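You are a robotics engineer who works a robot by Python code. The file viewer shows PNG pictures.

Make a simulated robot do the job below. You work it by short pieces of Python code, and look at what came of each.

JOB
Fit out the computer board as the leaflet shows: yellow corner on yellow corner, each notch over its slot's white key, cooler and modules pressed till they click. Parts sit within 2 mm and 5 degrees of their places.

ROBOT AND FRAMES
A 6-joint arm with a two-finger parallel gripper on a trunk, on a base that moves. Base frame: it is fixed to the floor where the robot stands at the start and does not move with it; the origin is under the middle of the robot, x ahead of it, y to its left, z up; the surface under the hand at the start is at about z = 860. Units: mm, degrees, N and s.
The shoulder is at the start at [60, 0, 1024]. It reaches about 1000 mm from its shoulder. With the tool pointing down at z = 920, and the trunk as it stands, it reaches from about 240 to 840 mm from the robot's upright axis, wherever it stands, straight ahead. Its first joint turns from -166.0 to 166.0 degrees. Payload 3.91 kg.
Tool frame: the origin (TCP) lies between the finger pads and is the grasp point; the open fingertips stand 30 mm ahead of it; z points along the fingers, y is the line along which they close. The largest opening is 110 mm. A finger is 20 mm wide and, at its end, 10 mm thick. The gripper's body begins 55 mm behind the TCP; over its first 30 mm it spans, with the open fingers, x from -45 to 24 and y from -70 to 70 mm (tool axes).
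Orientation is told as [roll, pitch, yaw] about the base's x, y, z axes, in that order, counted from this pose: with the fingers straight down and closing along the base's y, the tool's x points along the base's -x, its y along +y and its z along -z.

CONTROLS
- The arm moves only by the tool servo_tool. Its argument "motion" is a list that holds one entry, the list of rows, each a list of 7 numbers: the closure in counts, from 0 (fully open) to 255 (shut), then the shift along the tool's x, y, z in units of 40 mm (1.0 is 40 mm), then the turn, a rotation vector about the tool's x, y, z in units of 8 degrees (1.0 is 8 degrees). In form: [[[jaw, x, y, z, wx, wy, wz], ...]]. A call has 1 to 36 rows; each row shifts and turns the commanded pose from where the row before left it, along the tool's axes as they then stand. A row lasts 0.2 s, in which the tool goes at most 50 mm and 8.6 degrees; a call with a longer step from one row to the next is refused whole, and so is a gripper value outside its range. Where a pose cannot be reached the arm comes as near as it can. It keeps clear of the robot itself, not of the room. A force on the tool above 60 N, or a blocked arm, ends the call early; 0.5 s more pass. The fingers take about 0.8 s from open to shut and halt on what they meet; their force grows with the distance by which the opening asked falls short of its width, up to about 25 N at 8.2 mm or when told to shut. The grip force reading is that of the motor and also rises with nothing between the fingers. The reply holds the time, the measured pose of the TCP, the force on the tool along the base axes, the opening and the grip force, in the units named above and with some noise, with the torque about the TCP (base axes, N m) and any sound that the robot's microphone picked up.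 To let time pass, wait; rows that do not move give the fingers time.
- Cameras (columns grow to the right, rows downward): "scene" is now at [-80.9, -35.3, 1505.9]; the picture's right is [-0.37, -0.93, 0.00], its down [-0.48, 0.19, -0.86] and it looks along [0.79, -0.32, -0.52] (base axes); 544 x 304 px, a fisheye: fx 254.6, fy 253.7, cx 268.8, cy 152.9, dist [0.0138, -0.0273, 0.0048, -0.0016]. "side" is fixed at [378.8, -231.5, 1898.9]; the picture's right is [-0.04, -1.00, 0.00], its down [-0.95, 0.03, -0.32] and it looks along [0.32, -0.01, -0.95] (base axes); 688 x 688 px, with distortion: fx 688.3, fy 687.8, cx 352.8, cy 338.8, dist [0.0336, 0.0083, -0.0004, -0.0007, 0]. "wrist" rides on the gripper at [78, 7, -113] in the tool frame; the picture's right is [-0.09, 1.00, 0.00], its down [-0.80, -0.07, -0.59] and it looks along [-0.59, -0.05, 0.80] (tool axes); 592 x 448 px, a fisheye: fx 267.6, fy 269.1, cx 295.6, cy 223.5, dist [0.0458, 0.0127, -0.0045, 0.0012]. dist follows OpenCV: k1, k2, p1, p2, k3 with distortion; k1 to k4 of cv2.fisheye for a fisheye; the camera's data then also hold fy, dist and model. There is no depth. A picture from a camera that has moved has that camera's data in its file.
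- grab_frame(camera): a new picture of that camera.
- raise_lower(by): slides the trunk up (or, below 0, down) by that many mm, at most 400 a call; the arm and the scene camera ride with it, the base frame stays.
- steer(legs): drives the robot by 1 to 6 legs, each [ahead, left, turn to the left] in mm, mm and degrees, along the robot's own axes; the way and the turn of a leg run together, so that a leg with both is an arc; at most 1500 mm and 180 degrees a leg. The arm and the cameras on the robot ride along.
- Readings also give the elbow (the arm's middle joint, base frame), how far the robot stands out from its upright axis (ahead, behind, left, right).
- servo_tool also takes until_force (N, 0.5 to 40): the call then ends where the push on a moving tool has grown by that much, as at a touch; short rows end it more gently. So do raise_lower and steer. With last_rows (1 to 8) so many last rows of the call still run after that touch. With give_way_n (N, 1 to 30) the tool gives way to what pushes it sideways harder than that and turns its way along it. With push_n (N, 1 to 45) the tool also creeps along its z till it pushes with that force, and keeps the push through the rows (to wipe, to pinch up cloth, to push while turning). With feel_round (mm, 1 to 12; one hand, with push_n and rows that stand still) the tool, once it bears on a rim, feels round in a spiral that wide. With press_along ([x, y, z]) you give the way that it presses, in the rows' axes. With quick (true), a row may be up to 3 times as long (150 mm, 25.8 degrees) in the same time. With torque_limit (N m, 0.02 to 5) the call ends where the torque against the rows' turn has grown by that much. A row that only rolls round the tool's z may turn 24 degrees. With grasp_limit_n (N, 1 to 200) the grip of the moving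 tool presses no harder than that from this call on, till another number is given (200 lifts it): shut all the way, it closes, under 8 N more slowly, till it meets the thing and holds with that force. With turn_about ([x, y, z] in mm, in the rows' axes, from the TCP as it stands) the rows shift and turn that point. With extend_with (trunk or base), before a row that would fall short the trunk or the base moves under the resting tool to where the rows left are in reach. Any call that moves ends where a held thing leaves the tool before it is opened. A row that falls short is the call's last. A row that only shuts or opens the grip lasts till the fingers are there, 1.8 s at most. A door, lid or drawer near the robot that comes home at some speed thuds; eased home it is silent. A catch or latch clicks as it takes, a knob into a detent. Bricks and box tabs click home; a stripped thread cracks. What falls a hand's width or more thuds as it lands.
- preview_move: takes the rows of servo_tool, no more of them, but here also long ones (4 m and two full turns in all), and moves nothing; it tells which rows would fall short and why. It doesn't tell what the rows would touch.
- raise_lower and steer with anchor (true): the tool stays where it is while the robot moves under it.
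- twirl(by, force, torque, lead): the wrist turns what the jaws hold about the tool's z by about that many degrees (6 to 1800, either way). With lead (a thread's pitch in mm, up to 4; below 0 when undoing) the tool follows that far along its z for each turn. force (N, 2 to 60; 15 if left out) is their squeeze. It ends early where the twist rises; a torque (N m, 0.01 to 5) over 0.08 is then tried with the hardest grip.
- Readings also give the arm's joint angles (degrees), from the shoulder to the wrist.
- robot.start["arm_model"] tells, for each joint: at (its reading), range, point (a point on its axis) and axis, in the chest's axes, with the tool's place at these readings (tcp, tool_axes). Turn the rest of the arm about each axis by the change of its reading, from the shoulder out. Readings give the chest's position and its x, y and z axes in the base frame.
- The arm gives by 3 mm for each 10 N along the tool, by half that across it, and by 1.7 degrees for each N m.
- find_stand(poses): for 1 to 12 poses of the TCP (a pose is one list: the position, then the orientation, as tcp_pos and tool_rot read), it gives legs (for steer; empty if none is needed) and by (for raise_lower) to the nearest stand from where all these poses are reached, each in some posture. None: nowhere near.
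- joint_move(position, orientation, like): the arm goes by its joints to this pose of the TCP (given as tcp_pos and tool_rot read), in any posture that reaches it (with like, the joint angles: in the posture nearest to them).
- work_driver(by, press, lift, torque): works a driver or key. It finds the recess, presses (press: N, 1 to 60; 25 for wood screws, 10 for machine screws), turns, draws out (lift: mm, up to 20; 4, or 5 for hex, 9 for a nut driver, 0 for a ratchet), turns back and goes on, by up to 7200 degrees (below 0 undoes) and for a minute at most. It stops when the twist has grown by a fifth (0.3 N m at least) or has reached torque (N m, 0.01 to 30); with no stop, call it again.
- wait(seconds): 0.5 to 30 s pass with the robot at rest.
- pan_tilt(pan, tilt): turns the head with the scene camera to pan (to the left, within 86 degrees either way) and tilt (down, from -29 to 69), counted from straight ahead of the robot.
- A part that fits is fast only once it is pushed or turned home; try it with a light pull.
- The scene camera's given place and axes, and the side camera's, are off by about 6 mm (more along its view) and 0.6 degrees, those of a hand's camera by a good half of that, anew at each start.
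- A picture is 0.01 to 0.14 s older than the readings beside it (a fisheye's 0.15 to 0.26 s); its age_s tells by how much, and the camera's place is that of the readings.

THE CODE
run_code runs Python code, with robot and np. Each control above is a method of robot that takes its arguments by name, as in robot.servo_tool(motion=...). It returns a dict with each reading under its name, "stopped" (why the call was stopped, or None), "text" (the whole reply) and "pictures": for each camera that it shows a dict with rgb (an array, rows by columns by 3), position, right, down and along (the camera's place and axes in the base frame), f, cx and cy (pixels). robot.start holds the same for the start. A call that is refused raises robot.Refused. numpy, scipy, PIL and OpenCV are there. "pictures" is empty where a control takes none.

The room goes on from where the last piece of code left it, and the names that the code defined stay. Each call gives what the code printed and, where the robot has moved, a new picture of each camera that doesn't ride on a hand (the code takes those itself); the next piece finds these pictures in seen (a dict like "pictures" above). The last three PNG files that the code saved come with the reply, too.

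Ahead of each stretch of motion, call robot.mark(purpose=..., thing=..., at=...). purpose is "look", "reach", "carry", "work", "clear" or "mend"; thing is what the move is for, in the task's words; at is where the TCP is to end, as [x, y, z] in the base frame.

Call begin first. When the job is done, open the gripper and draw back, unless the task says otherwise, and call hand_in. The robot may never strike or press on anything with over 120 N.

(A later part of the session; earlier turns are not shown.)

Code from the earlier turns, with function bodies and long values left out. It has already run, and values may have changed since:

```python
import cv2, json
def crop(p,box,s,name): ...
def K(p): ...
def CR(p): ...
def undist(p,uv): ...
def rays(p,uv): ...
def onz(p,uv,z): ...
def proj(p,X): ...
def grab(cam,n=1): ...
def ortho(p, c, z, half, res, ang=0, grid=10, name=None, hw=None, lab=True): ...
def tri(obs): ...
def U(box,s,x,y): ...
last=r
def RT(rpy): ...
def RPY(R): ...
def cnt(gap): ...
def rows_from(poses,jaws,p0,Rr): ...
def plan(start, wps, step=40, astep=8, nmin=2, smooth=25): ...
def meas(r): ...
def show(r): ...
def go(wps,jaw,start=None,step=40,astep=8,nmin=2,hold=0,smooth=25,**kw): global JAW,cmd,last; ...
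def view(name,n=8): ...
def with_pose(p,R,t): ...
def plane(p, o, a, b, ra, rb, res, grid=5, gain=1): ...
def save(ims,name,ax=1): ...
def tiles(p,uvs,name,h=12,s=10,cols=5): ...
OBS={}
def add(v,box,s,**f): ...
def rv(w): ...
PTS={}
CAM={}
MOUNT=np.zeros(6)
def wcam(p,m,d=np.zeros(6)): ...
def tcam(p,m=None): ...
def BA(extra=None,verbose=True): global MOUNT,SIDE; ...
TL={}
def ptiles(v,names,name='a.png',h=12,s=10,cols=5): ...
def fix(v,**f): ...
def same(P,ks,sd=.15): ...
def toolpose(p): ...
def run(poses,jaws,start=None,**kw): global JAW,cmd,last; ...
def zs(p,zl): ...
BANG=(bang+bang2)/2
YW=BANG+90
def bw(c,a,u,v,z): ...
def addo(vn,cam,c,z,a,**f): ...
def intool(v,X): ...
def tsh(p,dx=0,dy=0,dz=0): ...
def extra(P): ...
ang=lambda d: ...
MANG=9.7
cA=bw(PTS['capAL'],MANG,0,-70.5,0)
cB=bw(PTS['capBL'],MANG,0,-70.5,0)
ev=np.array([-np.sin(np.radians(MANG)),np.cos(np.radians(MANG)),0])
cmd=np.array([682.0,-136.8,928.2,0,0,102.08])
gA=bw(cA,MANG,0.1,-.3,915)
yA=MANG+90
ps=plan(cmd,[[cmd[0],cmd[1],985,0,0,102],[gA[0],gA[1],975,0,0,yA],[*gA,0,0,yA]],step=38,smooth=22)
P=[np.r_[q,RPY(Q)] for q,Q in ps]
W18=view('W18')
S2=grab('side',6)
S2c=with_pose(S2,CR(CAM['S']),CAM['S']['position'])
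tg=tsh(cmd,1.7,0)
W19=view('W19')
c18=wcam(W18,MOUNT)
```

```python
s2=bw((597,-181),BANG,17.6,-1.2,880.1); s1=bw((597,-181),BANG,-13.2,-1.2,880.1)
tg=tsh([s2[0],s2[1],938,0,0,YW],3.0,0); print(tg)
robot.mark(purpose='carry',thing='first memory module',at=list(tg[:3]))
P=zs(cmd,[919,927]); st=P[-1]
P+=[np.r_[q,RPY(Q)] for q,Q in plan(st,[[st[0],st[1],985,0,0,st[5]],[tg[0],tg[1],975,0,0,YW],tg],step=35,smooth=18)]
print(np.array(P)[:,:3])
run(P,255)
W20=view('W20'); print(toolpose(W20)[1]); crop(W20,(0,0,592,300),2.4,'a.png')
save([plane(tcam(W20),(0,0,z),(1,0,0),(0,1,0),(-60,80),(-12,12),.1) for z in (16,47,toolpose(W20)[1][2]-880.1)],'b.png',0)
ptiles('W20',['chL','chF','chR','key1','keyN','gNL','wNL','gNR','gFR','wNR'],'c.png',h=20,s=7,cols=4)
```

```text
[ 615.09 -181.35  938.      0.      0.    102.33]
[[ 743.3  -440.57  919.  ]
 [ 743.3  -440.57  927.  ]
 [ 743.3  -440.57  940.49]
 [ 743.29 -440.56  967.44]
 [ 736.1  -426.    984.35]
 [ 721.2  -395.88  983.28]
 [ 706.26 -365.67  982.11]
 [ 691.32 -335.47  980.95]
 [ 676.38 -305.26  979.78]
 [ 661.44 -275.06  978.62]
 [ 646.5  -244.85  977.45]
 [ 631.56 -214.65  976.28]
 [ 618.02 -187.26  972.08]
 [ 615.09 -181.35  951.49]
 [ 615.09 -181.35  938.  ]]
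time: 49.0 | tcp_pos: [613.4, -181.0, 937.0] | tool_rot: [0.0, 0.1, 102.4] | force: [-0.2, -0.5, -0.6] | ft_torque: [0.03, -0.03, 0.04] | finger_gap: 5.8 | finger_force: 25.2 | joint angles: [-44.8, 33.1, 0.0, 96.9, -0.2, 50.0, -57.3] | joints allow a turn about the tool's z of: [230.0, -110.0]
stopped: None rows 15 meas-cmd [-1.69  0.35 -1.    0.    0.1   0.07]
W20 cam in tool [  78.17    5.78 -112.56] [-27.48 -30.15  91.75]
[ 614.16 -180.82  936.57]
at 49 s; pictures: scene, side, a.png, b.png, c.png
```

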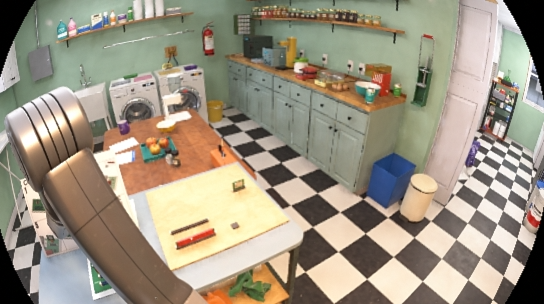

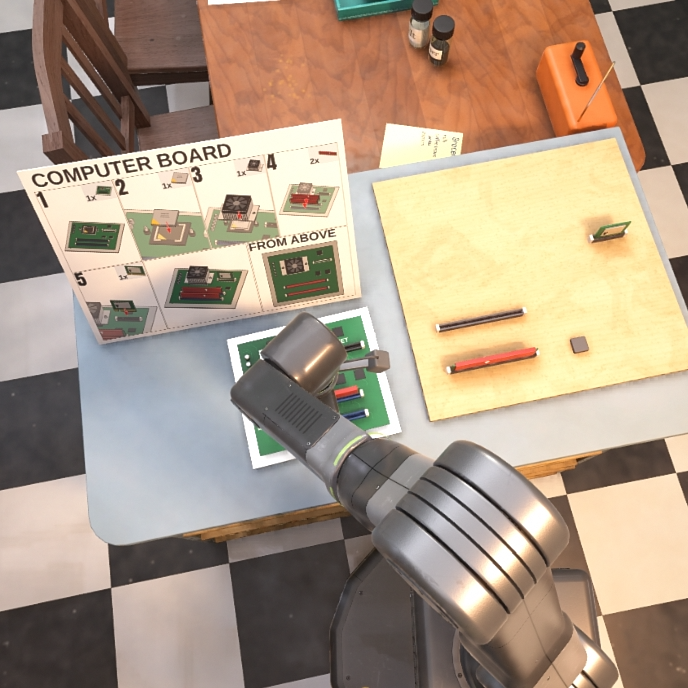

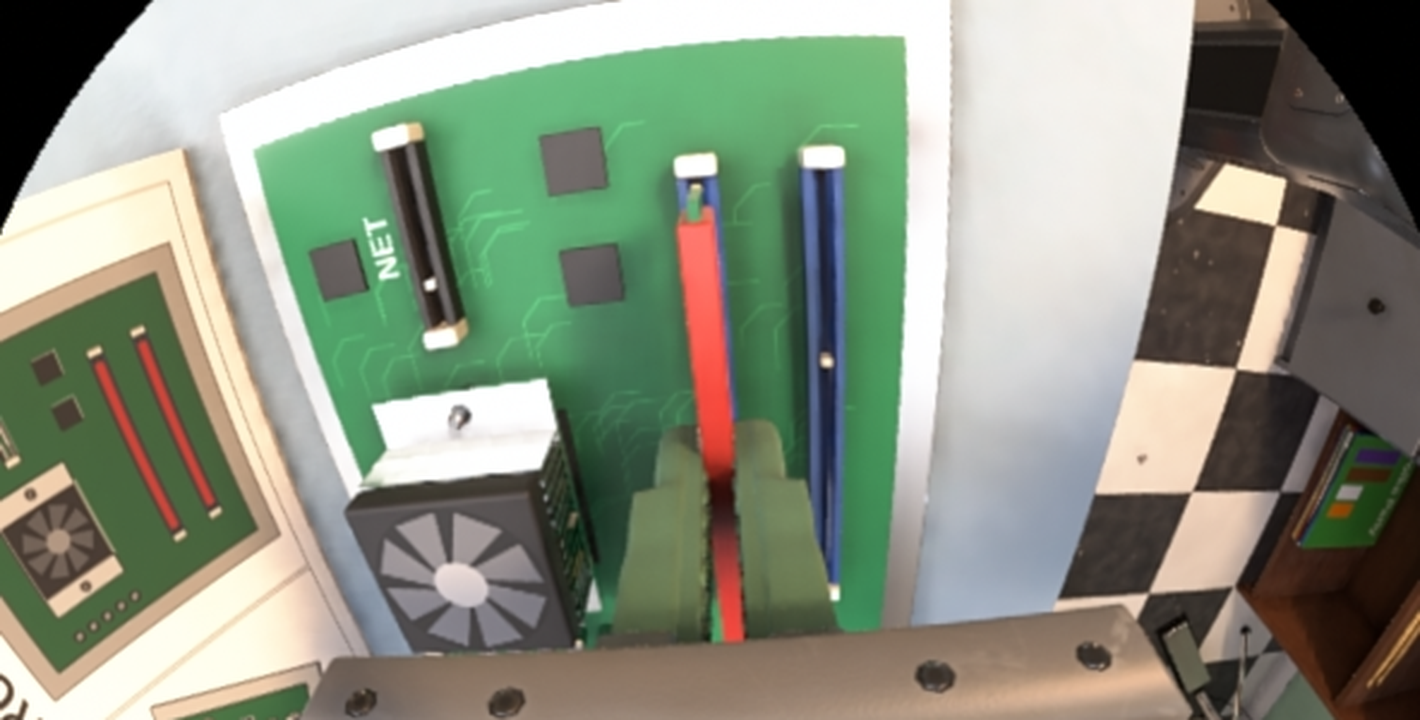

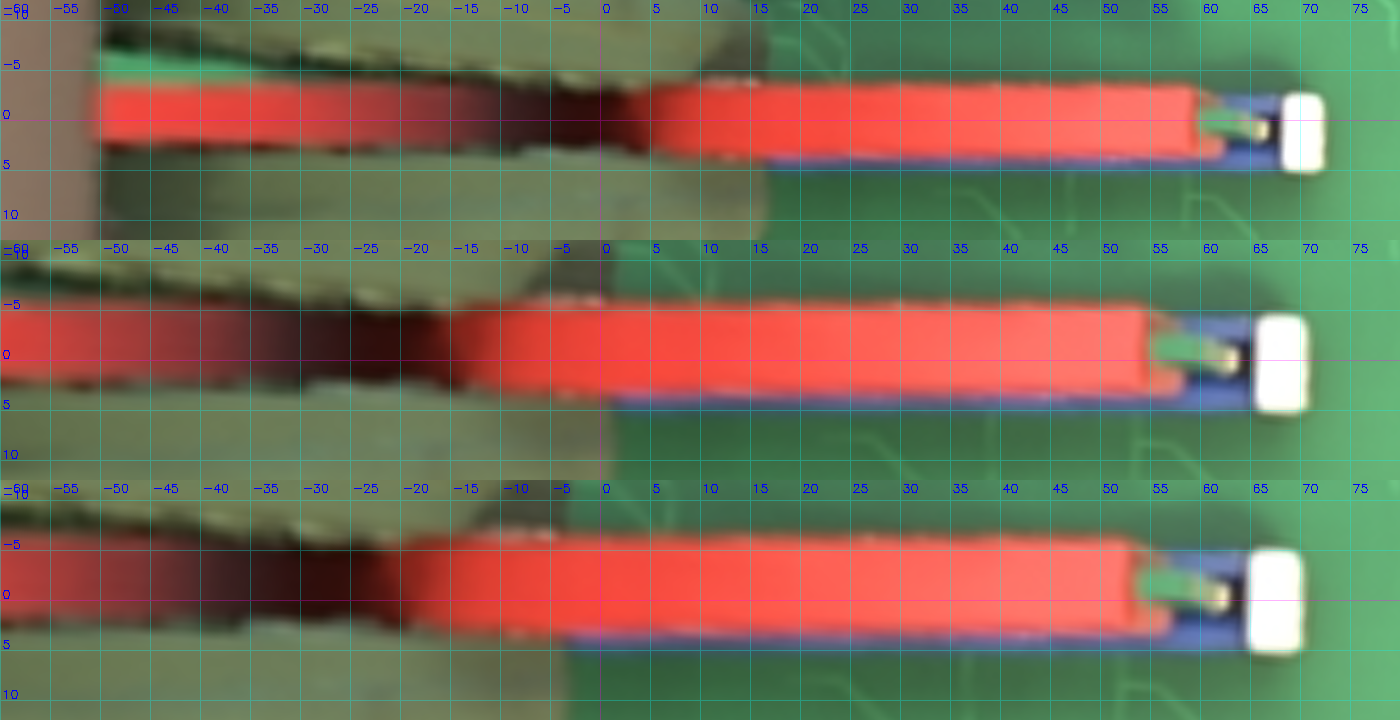

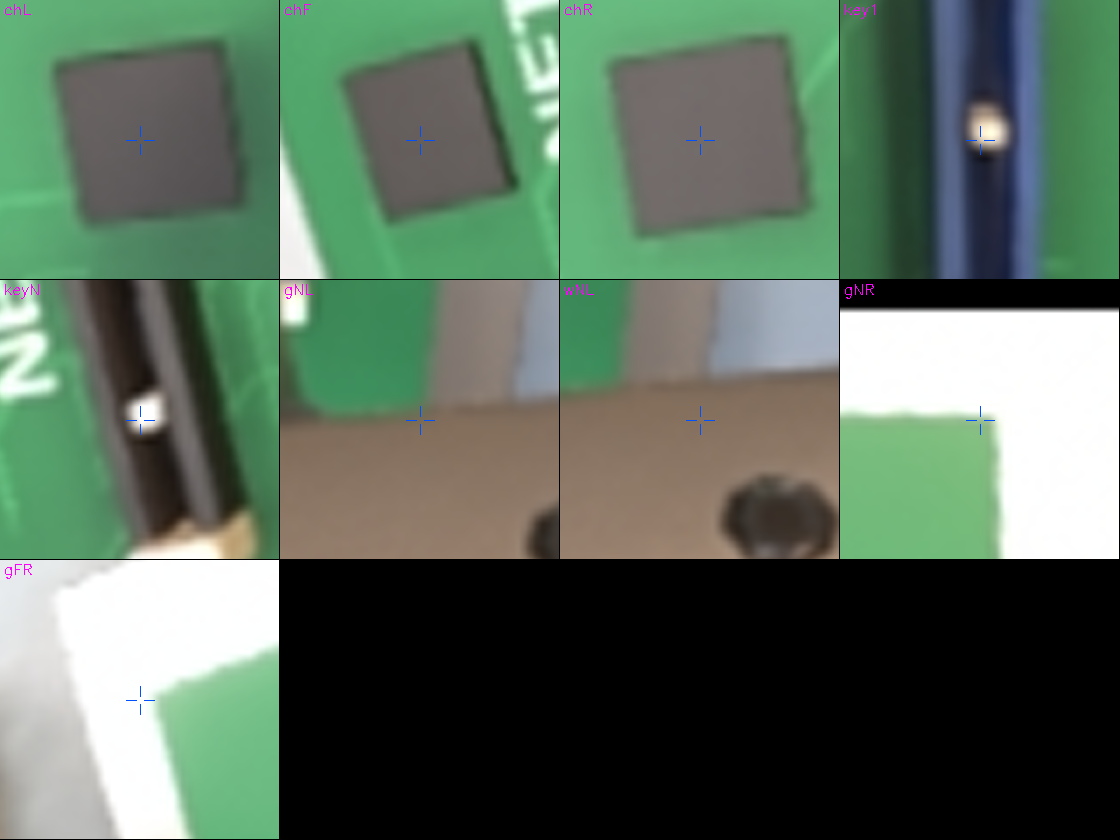

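```python
fix('W20',chL=(150,135),chF=(425,133),chR=(711,137),key1=(989,133),keyN=(145,416),gNR=(995,414),gFR=(153,693))
OBS['W20']['wFR']=TL['W20'][0]['gFR']+np.array([54-140,594-700])/7
BA(extra,verbose=('key','g','ch'))
for nm,s in(('s2',s2),('s1',s1)): print(nm,intool('W20',bw(s,BANG,0,-66.7,880.1)),intool('W20',bw(s,BANG,0,66.7,880.1)))
def plane2(p,z,xr,yr,rx=.12,ry=.04):
    A=np.arange(*xr,rx);B=np.arange(*yr,ry)
    X=np.stack(np.broadcast_arrays(A[None,:],B[:,None],z),-1).astype(float)
    uv=proj(p,X.reshape(-1,3)).reshape(len(B),len(A),2).astype(np.float32)
    im=cv2.remap(p['rgb'],uv[...,0],uv[...,1],cv2.INTER_CUBIC); ov=im.copy()
    for g in np.arange(np.ceil(yr[0]),yr[1]):
        k=int(round((g-yr[0])/ry)); cv2.line(ov,(0,k),(len(A),k),(0,255,255),1); cv2.putText(im,'%g'%g,(2,k-2),0,.4,(0,0,255),1);cv2.putText(ov,'%g'%g,(2,k-2),0,.4,(0,0,255),1)
    for g in np.arange(np.ceil(xr[0]/10)*10,xr[1],10):
        k=int(round((g-xr[0])/rx)); cv2.line(ov,(k,0),(k,len(B)),(0,255,255),1); cv2.putText(im,'%g'%g,(k+2,12),0,.4,(0,0,255),1)
    return cv2.addWeighted(im,.75,ov,.25,0)
zz=intool('W20',s2)[2]
save([plane2(tcam(W20),16,(-80,80),(-6,6)),plane2(tcam(W20),zz,(-80,80),(-7,7)),plane2(tcam(W20),zz,(-80,80),(23,38))],'a.png',0)
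S3=grab('side',6); S3c=with_pose(S3,CR(CAM['S']),CAM['S']['position']); crop(S3,(310,365,390,430),12,'b.png')
```

```text
cost 164.01472517280956 270 mount [ 0.47 -2.37  3.59  0.03 -0.08  0.22] sd [0.33 0.23 0.4  0.05 0.08 0.07] side [ 2.78  4.1  -0.9   0.1   0.29  0.32]
W1 d [ 0.32  0.07  0.82  0.04 -0.07 -0.05] tool [ 694.58 -410.85 1206.74    0.04   -0.02    0.  ]
W2 d [-0.03  0.34 -0.16  0.01 -0.01 -0.01] tool [ 789.59 -416.41  989.85   -0.2     0.01  -37.93]
W0 d [-0.82  0.72 -0.1  -0.01  0.05  0.06] tool [ 496.7    33.19 1206.22    0.02    0.08    0.13]
W3 d [ 0.07 -0.13 -0.44 -0.02  0.04  0.03] tool [ 785.54 -408.32  922.44    0.16    0.32  -37.08]
W6 d [-0.43 -0.19  0.06 -0.    0.02  0.04] tool [ 682.26 -138.55  995.03    0.17   -0.04  102.24]
W4 d [-0.19  0.16  0.08 -0.   -0.    0.  ] tool [ 786.83 -408.14  898.94    0.14    0.33  -37.09]
W7 d [ 0.79  0.02 -0.05  0.   -0.01  0.03] tool [ 682.97 -137.01  913.13    0.27   -0.14  102.1 ]
W8 d [-0.56 -0.33 -0.03 -0.01  0.01 -0.  ] tool [ 682.72 -137.33  909.6     0.31   -0.14  102.15]
W10 d [-0.11  0.14 -0.28 -0.01  0.   -0.05] tool [ 877.45 -513.98  987.59    0.28   -0.19  123.33]
W13 d [-0.38 -0.55 -0.13  0.    0.01 -0.05] tool [ 682.93 -136.05  945.84   -0.13   -0.02  102.54]
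W20 d [ 0.59  0.36  0.19 -0.   -0.04  0.02] tool [ 614.76 -180.46  936.75    0.02    0.2   102.22]
 bad W2 [('shFL', array([ 1.1, -0.2]))]
 bad W0 [('shNL', array([-0.7,  1.3]))]
chF [ 730.72 -212.73  872.11] [0.3  0.26 0.73]
chL [ 653.94 -213.98  872.06] [0.24 0.25 0.72]
chR [ 660.31 -244.39  872.11] [0.27 0.28 0.73]
gFL [714.53 -55.07 871.42] [0.54 0.56 0.69]
gFR [ 757.13 -249.86  871.4 ] [0.43 0.32 0.69]
gNL [539.6  -92.59 871.41] [0.45 0.45 0.68]
gNR [ 582.12 -287.71  871.43] [0.33 0.33 0.69]
key1 [ 586.89 -198.72  878.55] [0.32 0.29 0.65]
key2 [ 617.32 -192.17  878.56] [0.3  0.28 0.65]
keyN [ 698.38 -210.54  878.5 ] [0.25 0.26 0.88]
s2 [64.43 -0.28 56.88] [-68.97  -0.03  56.41]
s1 [64.49 30.52 56.89] [-68.91  30.77  56.42]
at 49 s; pictures: a.png, b.png
```

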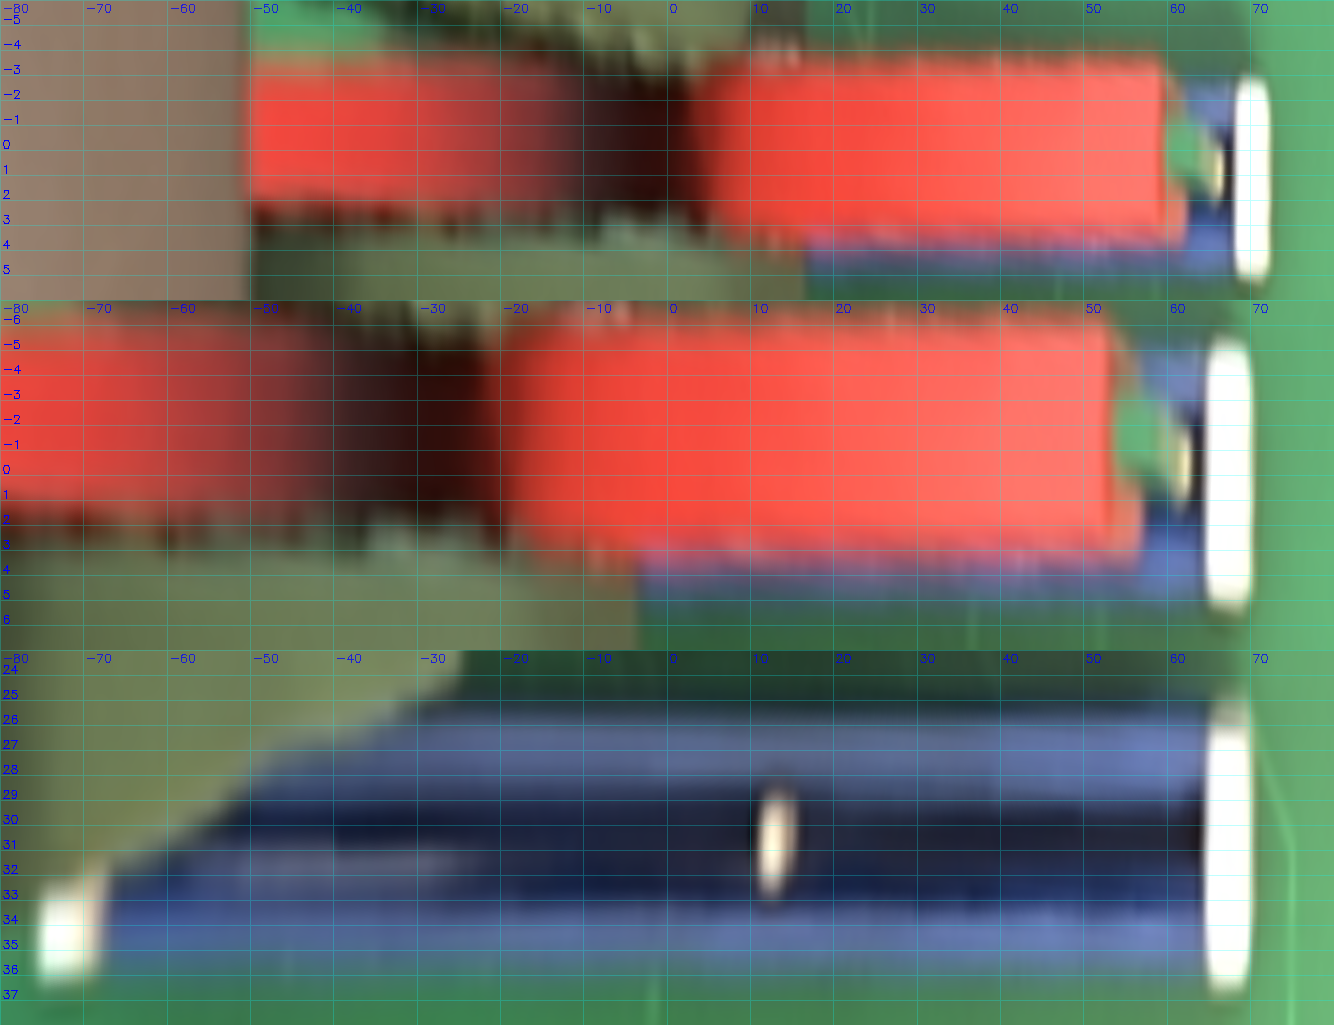

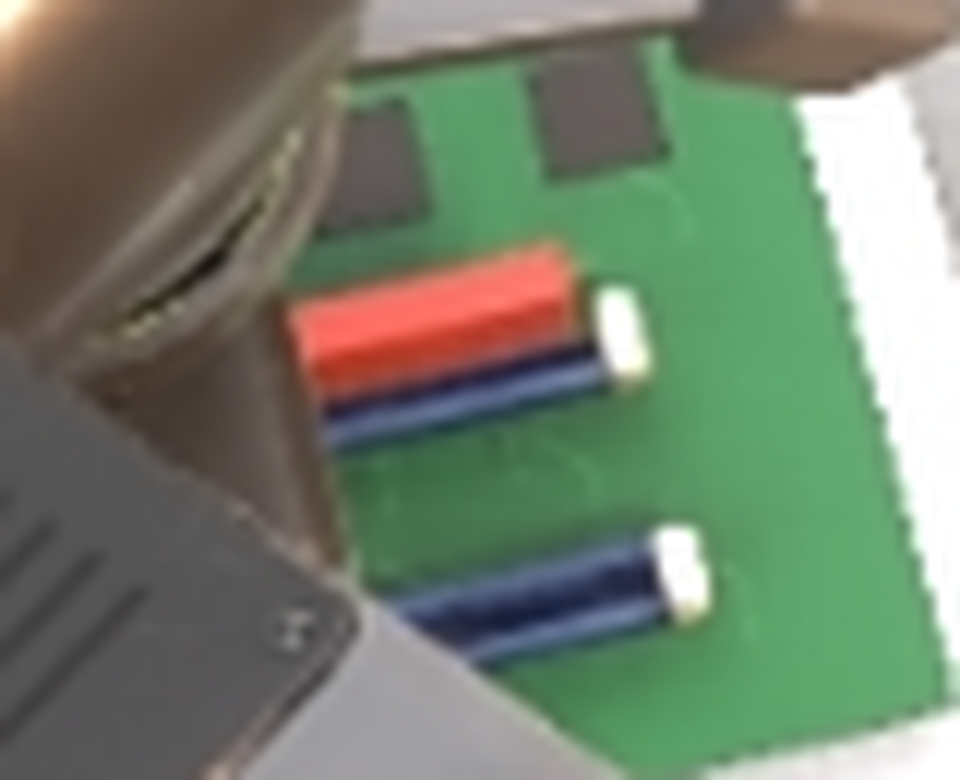

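```python
cmd[2]=936.8
tg=tsh(cmd,.3,.15); tg[5]+=.12
robot.mark(purpose='carry',thing='first memory module',at=[tg[0],tg[1],922])
run(zs(tg,[934.5,932,930]+list(np.arange(928.5,914,-1.5))),255,until_force=6)
W21=view('W21'); print(toolpose(W21)[1])
save([plane(tcam(w),(0,0,z),(1,0,0),(0,1,0),(-20,80),(-12,12),.08) for w,z in ((W21,16),(W21,toolpose(W21)[1][2]-880.1),(W19,39))],'b.png',0)
```

```text
time: 51.2 | tcp_pos: [614.4, -181.1, 925.0] | tool_rot: [-0.1, 0.0, 102.3] | force: [0.6, 3.0, -2.4] | ft_torque: [0.06, 0.01, 0.0] | finger_gap: 5.8 | finger_force: 25.2 | joint angles: [-44.7, 34.2, 0.0, 97.5, -0.1, 48.2, -57.5] | joints allow a turn about the tool's z of: [230.0, -110.0] | stopped in row 9: the force on the tool changed by as much as was asked; the commanded pose now lies on the row's line, as far along as the tool got
stopped: stopped in row 9: the force on the tool changed by as much as was asked; the commanded pose now lies on the row's line, as far along as the tool got rows 13 meas-cmd [-0.61  0.57  0.   -0.1   0.   -0.15]
W21 cam in tool [  78.23    6.21 -113.71] [-27.52 -30.19  91.49]
[ 614.86 -180.93  925.19]
at 51 s; pictures: scene, side, b.png
```

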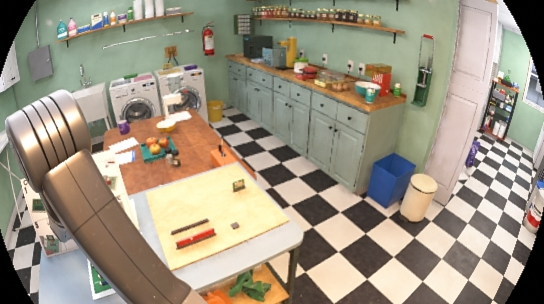

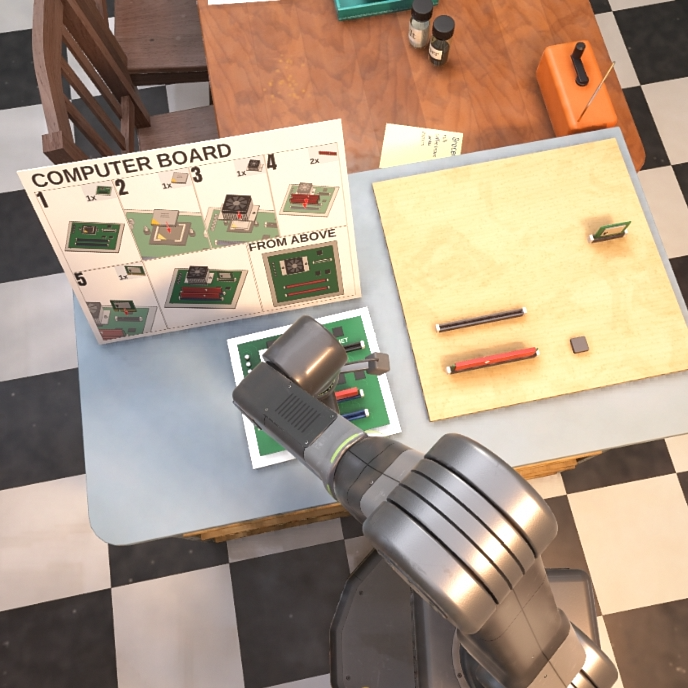

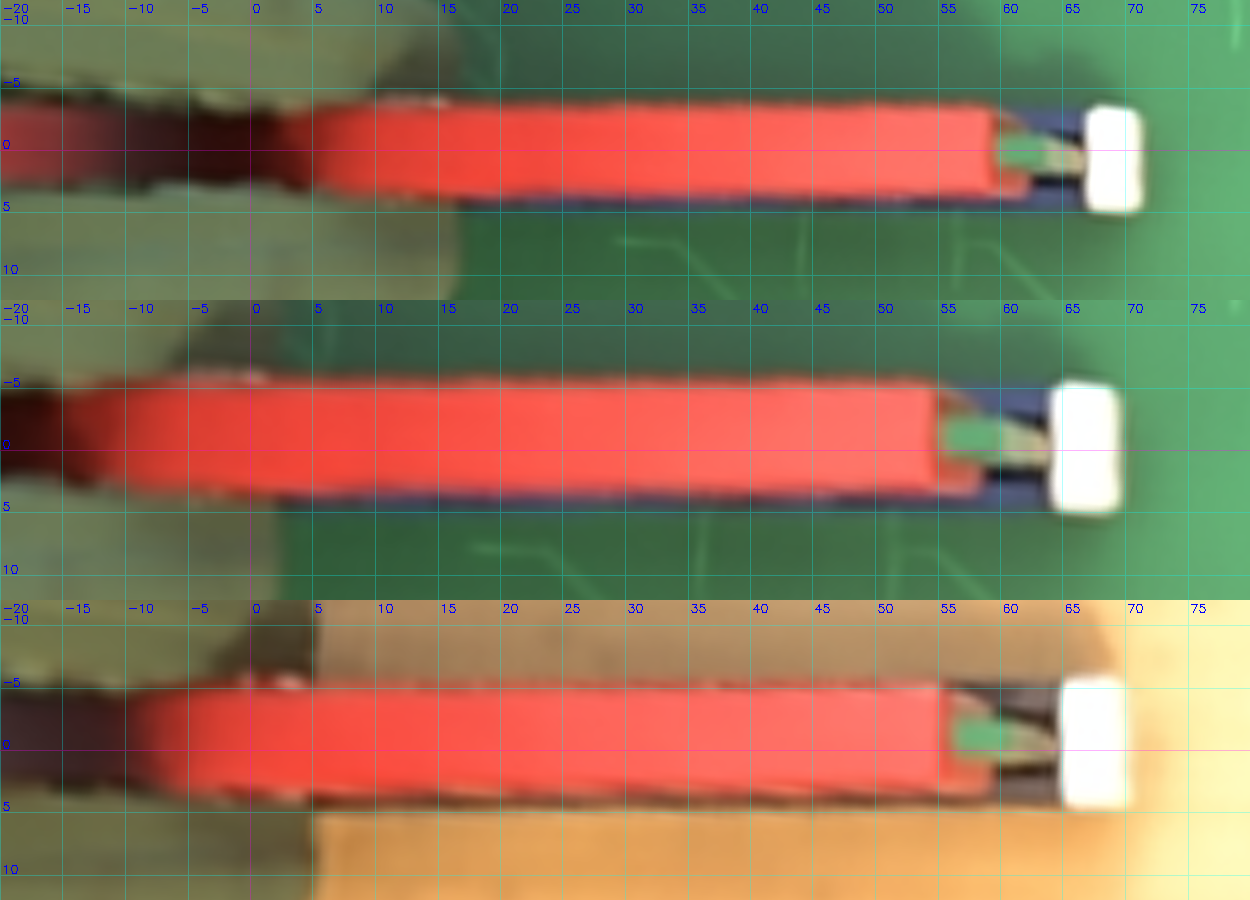

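```python
cmd[2]=925.2
tg=tsh(cmd,-.65,0)
robot.mark(purpose='work',thing='first memory module',at=[tg[0],tg[1],919.5])
run(zs(tg,[924.7]+list(np.arange(923.2,908,-1.5))),255,until_force=16)
W22=view('W22'); print(toolpose(W22)[1])
save([plane(tcam(w),(0,0,z),(1,0,0),(0,1,0),(-20,80),(-12,12),.08) for w,z in ((W22,16),(W22,39),(W19,39))],'b.png',0)
```

```text
time: 53.3 | tcp_pos: [615.1, -179.9, 922.2] | tool_rot: [0.0, 0.1, 102.3] | force: [-0.9, -0.3, -1.0] | ft_torque: [0.06, 0.05, 0.02] | finger_gap: 5.8 | finger_force: 25.6 | joint angles: [-44.7, 34.7, 0.0, 97.4, 0.0, 48.0, -57.6] | joints allow a turn about the tool's z of: [230.0, -110.0] | stopped in row 8: the force on the tool changed by as much as was asked; the commanded pose now lies on the row's line, as far along as the tool got
stopped: stopped in row 8: the force on the tool changed by as much as was asked; the commanded pose now lies on the row's line, as far along as the tool got rows 12 meas-cmd [ 0.23  1.14  0.    0.    0.1  -0.15]
W22 cam in tool [  77.57    7.05 -112.76] [-27.62 -30.13  91.5 ]
[ 614.98 -179.49  921.93]
at 53 s; pictures: scene, side, b.png
```

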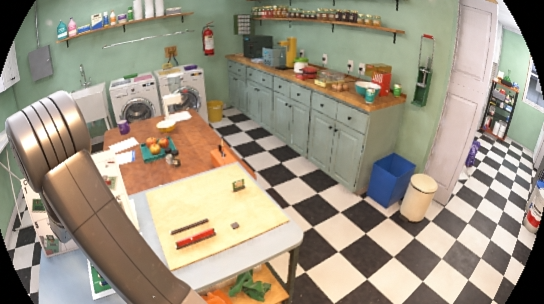

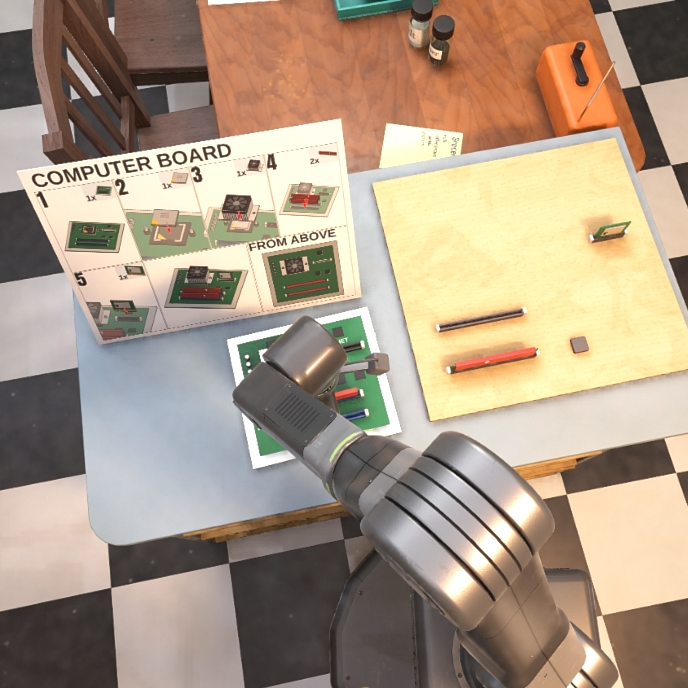

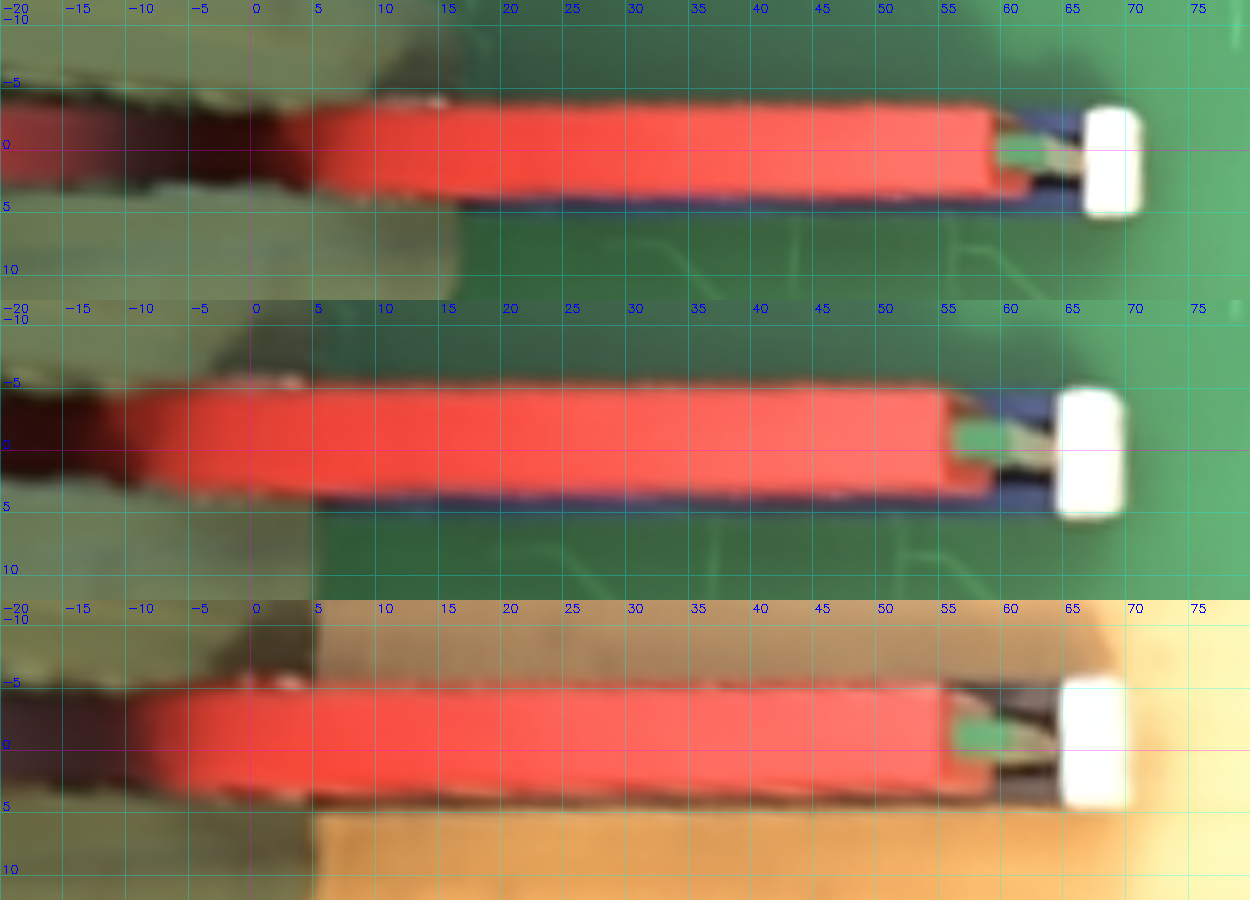

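```python
cmd[2]=922.
robot.mark(purpose='work',thing='first memory module',at=[cmd[0],cmd[1],919.5])
run(zs(cmd,list(np.arange(920,903,-2.))),255,until_force=32)
W23=view('W23'); print(toolpose(W23)[1])
save([plane(tcam(w),(0,0,z),(1,0,0),(0,1,0),(-20,80),(-12,12),.08) for w,z in ((W23,16),(W23,39),(W19,39))],'b.png',0)
```

```text
time: 55.8 | tcp_pos: [614.5, -181.4, 917.9] | tool_rot: [-0.1, -0.1, 102.3] | force: [-0.6, -0.1, 1.9] | ft_torque: [0.0, 0.05, -0.01] | finger_gap: 5.8 | finger_force: 25.5 | joint angles: [-44.6, 35.0, 0.0, 97.6, 0.0, 47.3, -57.6] | joints allow a turn about the tool's z of: [230.0, -110.0] | heard: snap | stopped in row 9: the force on the tool changed by as much as was asked; the commanded pose now lies on the row's line, as far along as the tool got
stopped: stopped in row 9: the force on the tool changed by as much as was asked; the commanded pose now lies on the row's line, as far along as the tool got rows 9 meas-cmd [-0.37 -0.36  0.   -0.1  -0.1  -0.15]
W23 cam in tool [  78.05    6.12 -113.35] [-27.57 -30.13  91.48]
[ 614.92 -181.15  917.9 ]
at 56 s; pictures: scene, side, b.png
```

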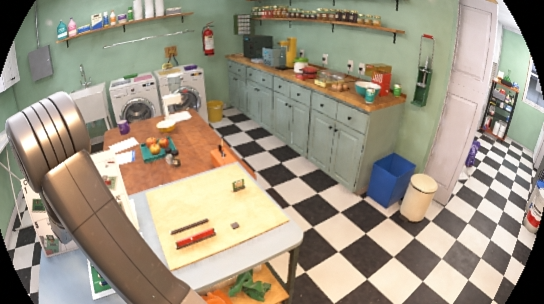

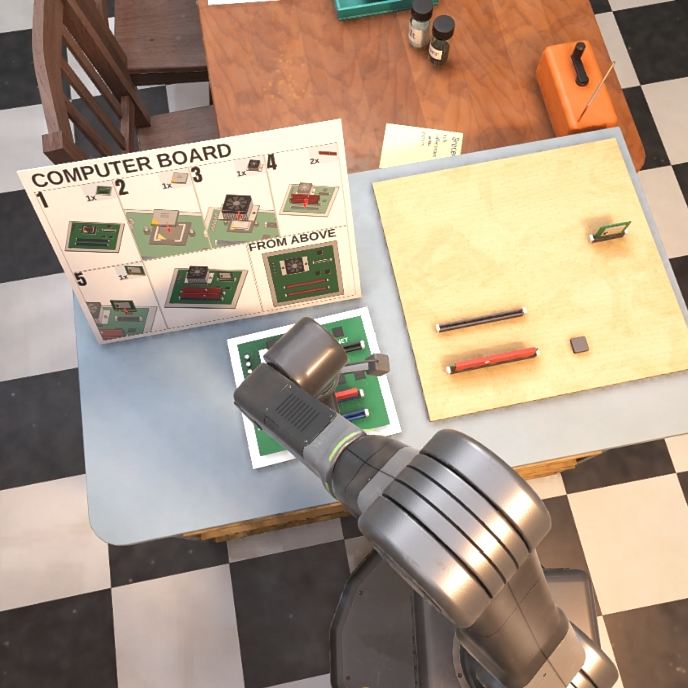

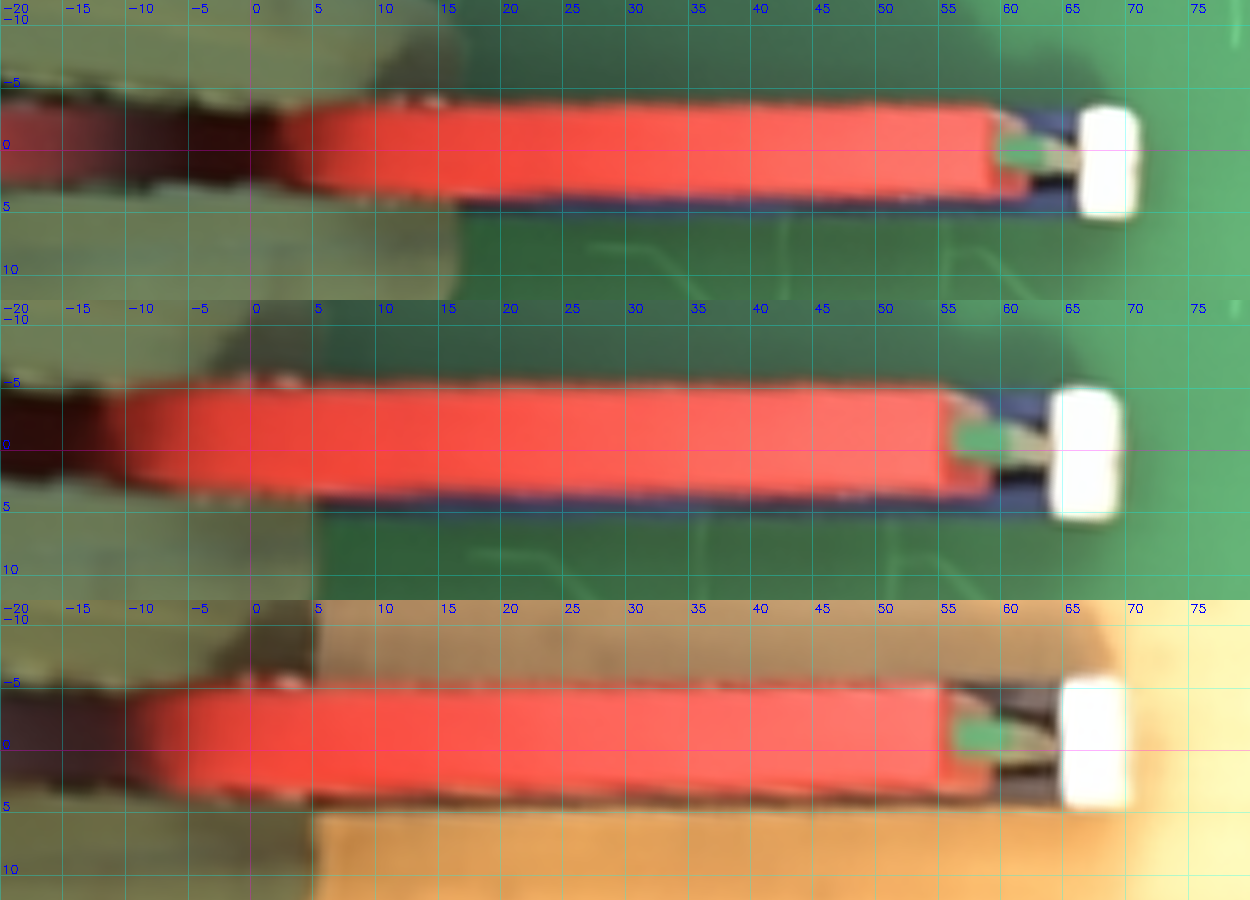

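```python
z0=cmd[2]=917.9
robot.mark(purpose='work',thing='first memory module',at=[cmd[0],cmd[1],z0])
run(zs(cmd,[z0+1.3,z0+2.4,z0+2.4,z0+2.4]),255)
ok=last['mean force'][2]<-3 and last['tcp_pos'][2]<z0+1.2
print('holds',ok)
if ok:
    cmd=np.array([614.9,-180.6,z0+2.2,0,0,102.4])
    robot.mark(purpose='clear',thing='first memory module',at=[cmd[0],cmd[1],z0+.5])
    run(zs(cmd,[z0+.5,z0+.5]),[255,cnt(20)])
    gB=bw(cB,MANG,-.2,.7,914.5); yB=MANG-90
    robot.mark(purpose='reach',thing='second memory module',at=list(gB))
    ps=plan(cmd,[[cmd[0],cmd[1],965,0,0,102],[640,-260,985,0,0,50],[gB[0],gB[1],965,0,0,yB],[*gB,0,0,yB]],step=32,astep=8.4,smooth=18)
    P=[np.r_[q,RPY(Q)] for q,Q in ps]; print(np.array(P)[:,[0,1,2,5]])
    run(P,cnt(20))
    W24=view('W24'); print(toolpose(W24)[1]); crop(W24,(0,0,592,300),2.4,'a.png')
    save(plane(tcam(W24),(0,0,16),(1,0,0),(0,1,0),(-50,80),(-20,20),.1),'b.png')
    S4=grab('side',6); S4c=with_pose(S4,CR(CAM['S']),CAM['S']['position'])
    ortho(S4c,(650,-172),881,110,.22,BANG,0,'c.png',hw=120)
```

```text
time: 56.7 | tcp_pos: [614.5, -181.4, 917.9] | tool_rot: [-0.1, -0.1, 102.3] | force: [0.5, 3.5, -7.6] | mean force: [-0.19, 2.74, -6.42] | ft_torque: [0.06, 0.02, -0.01] | finger_gap: 5.8 | finger_force: 24.9 | joint angles: [-44.6, 34.9, 0.0, 97.8, 0.0, 47.1, -57.6] | joints allow a turn about the tool's z of: [230.0, -110.0]
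stopped: None rows 4 meas-cmd [-0.37 -0.36 -2.4  -0.1  -0.1  -0.15]
holds True
time: 57.6 | tcp_pos: [614.4, -181.9, 918.4] | tool_rot: [-0.1, 0.0, 102.3] | force: [-1.2, -0.1, -0.1] | ft_torque: [0.01, 0.01, -0.01] | finger_gap: 19.9 | finger_force: 0.1 | joint angles: [-44.7, 34.9, 0.0, 97.7, -0.1, 47.2, -57.6] | joints allow a turn about the tool's z of: [230.0, -110.0]
stopped: None rows 2 meas-cmd [-0.5 -1.3  0.  -0.1  0.  -0.1]
[[ 614.9  -180.6   930.87  102.29]
 [ 615.06 -181.1   954.68  101.76]
 [ 617.68 -189.4   967.22   96.24]
 [ 621.63 -201.89  970.36   88.05]
 [ 625.58 -214.39  973.51   79.87]
 [ 629.53 -226.88  976.66   71.69]
 [ 633.48 -239.37  979.8    63.51]
 [ 637.43 -251.86  982.95   55.33]
 [ 640.68 -264.14  984.44   47.15]
 [ 642.82 -276.07  983.31   38.97]
 [ 644.91 -287.99  982.05   30.79]
 [ 647.01 -299.91  980.8    22.61]
 [ 649.1  -311.83  979.54   14.43]
 [ 651.19 -323.75  978.28    6.25]
 [ 653.28 -335.67  977.03   -1.93]
 [ 655.37 -347.59  975.77  -10.11]
 [ 657.47 -359.51  974.52  -18.29]
 [ 659.56 -371.43  973.26  -26.47]
 [ 661.65 -383.35  972.01  -34.66]
 [ 663.74 -395.27  970.75  -42.84]
 [ 665.84 -407.19  969.49  -51.02]
 [ 667.93 -419.12  968.24  -59.2 ]
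 [ 670.02 -431.04  966.98  -67.38]
 [ 672.11 -442.96  965.73  -75.56]
 [ 673.3  -449.69  951.47  -80.18]
 [ 673.33 -449.86  926.97  -80.3 ]
 [ 673.33 -449.86  914.5   -80.3 ]]
time: 64.1 | tcp_pos: [671.9, -449.3, 914.3] | tool_rot: [-0.1, 0.1, -80.3] | force: [1.3, 0.1, -0.6] | ft_torque: [-0.03, 0.01, -0.02] | finger_gap: 19.9 | finger_force: 0.0 | joint angles: [-8.1, 33.0, 0.0, 102.6, 0.1, 44.4, 88.3] | joints allow a turn about the tool's z of: [80.0, -260.0]
stopped: None rows 27 meas-cmd [-1.43  0.56 -0.2  -0.1   0.1   0.  ]
W24 cam in tool [  79.1     7.1  -113.17] [-27.66 -30.17  91.55]
[ 671.89 -449.    914.27]
at 64 s; pictures: scene, side, a.png, b.png, c.png
```

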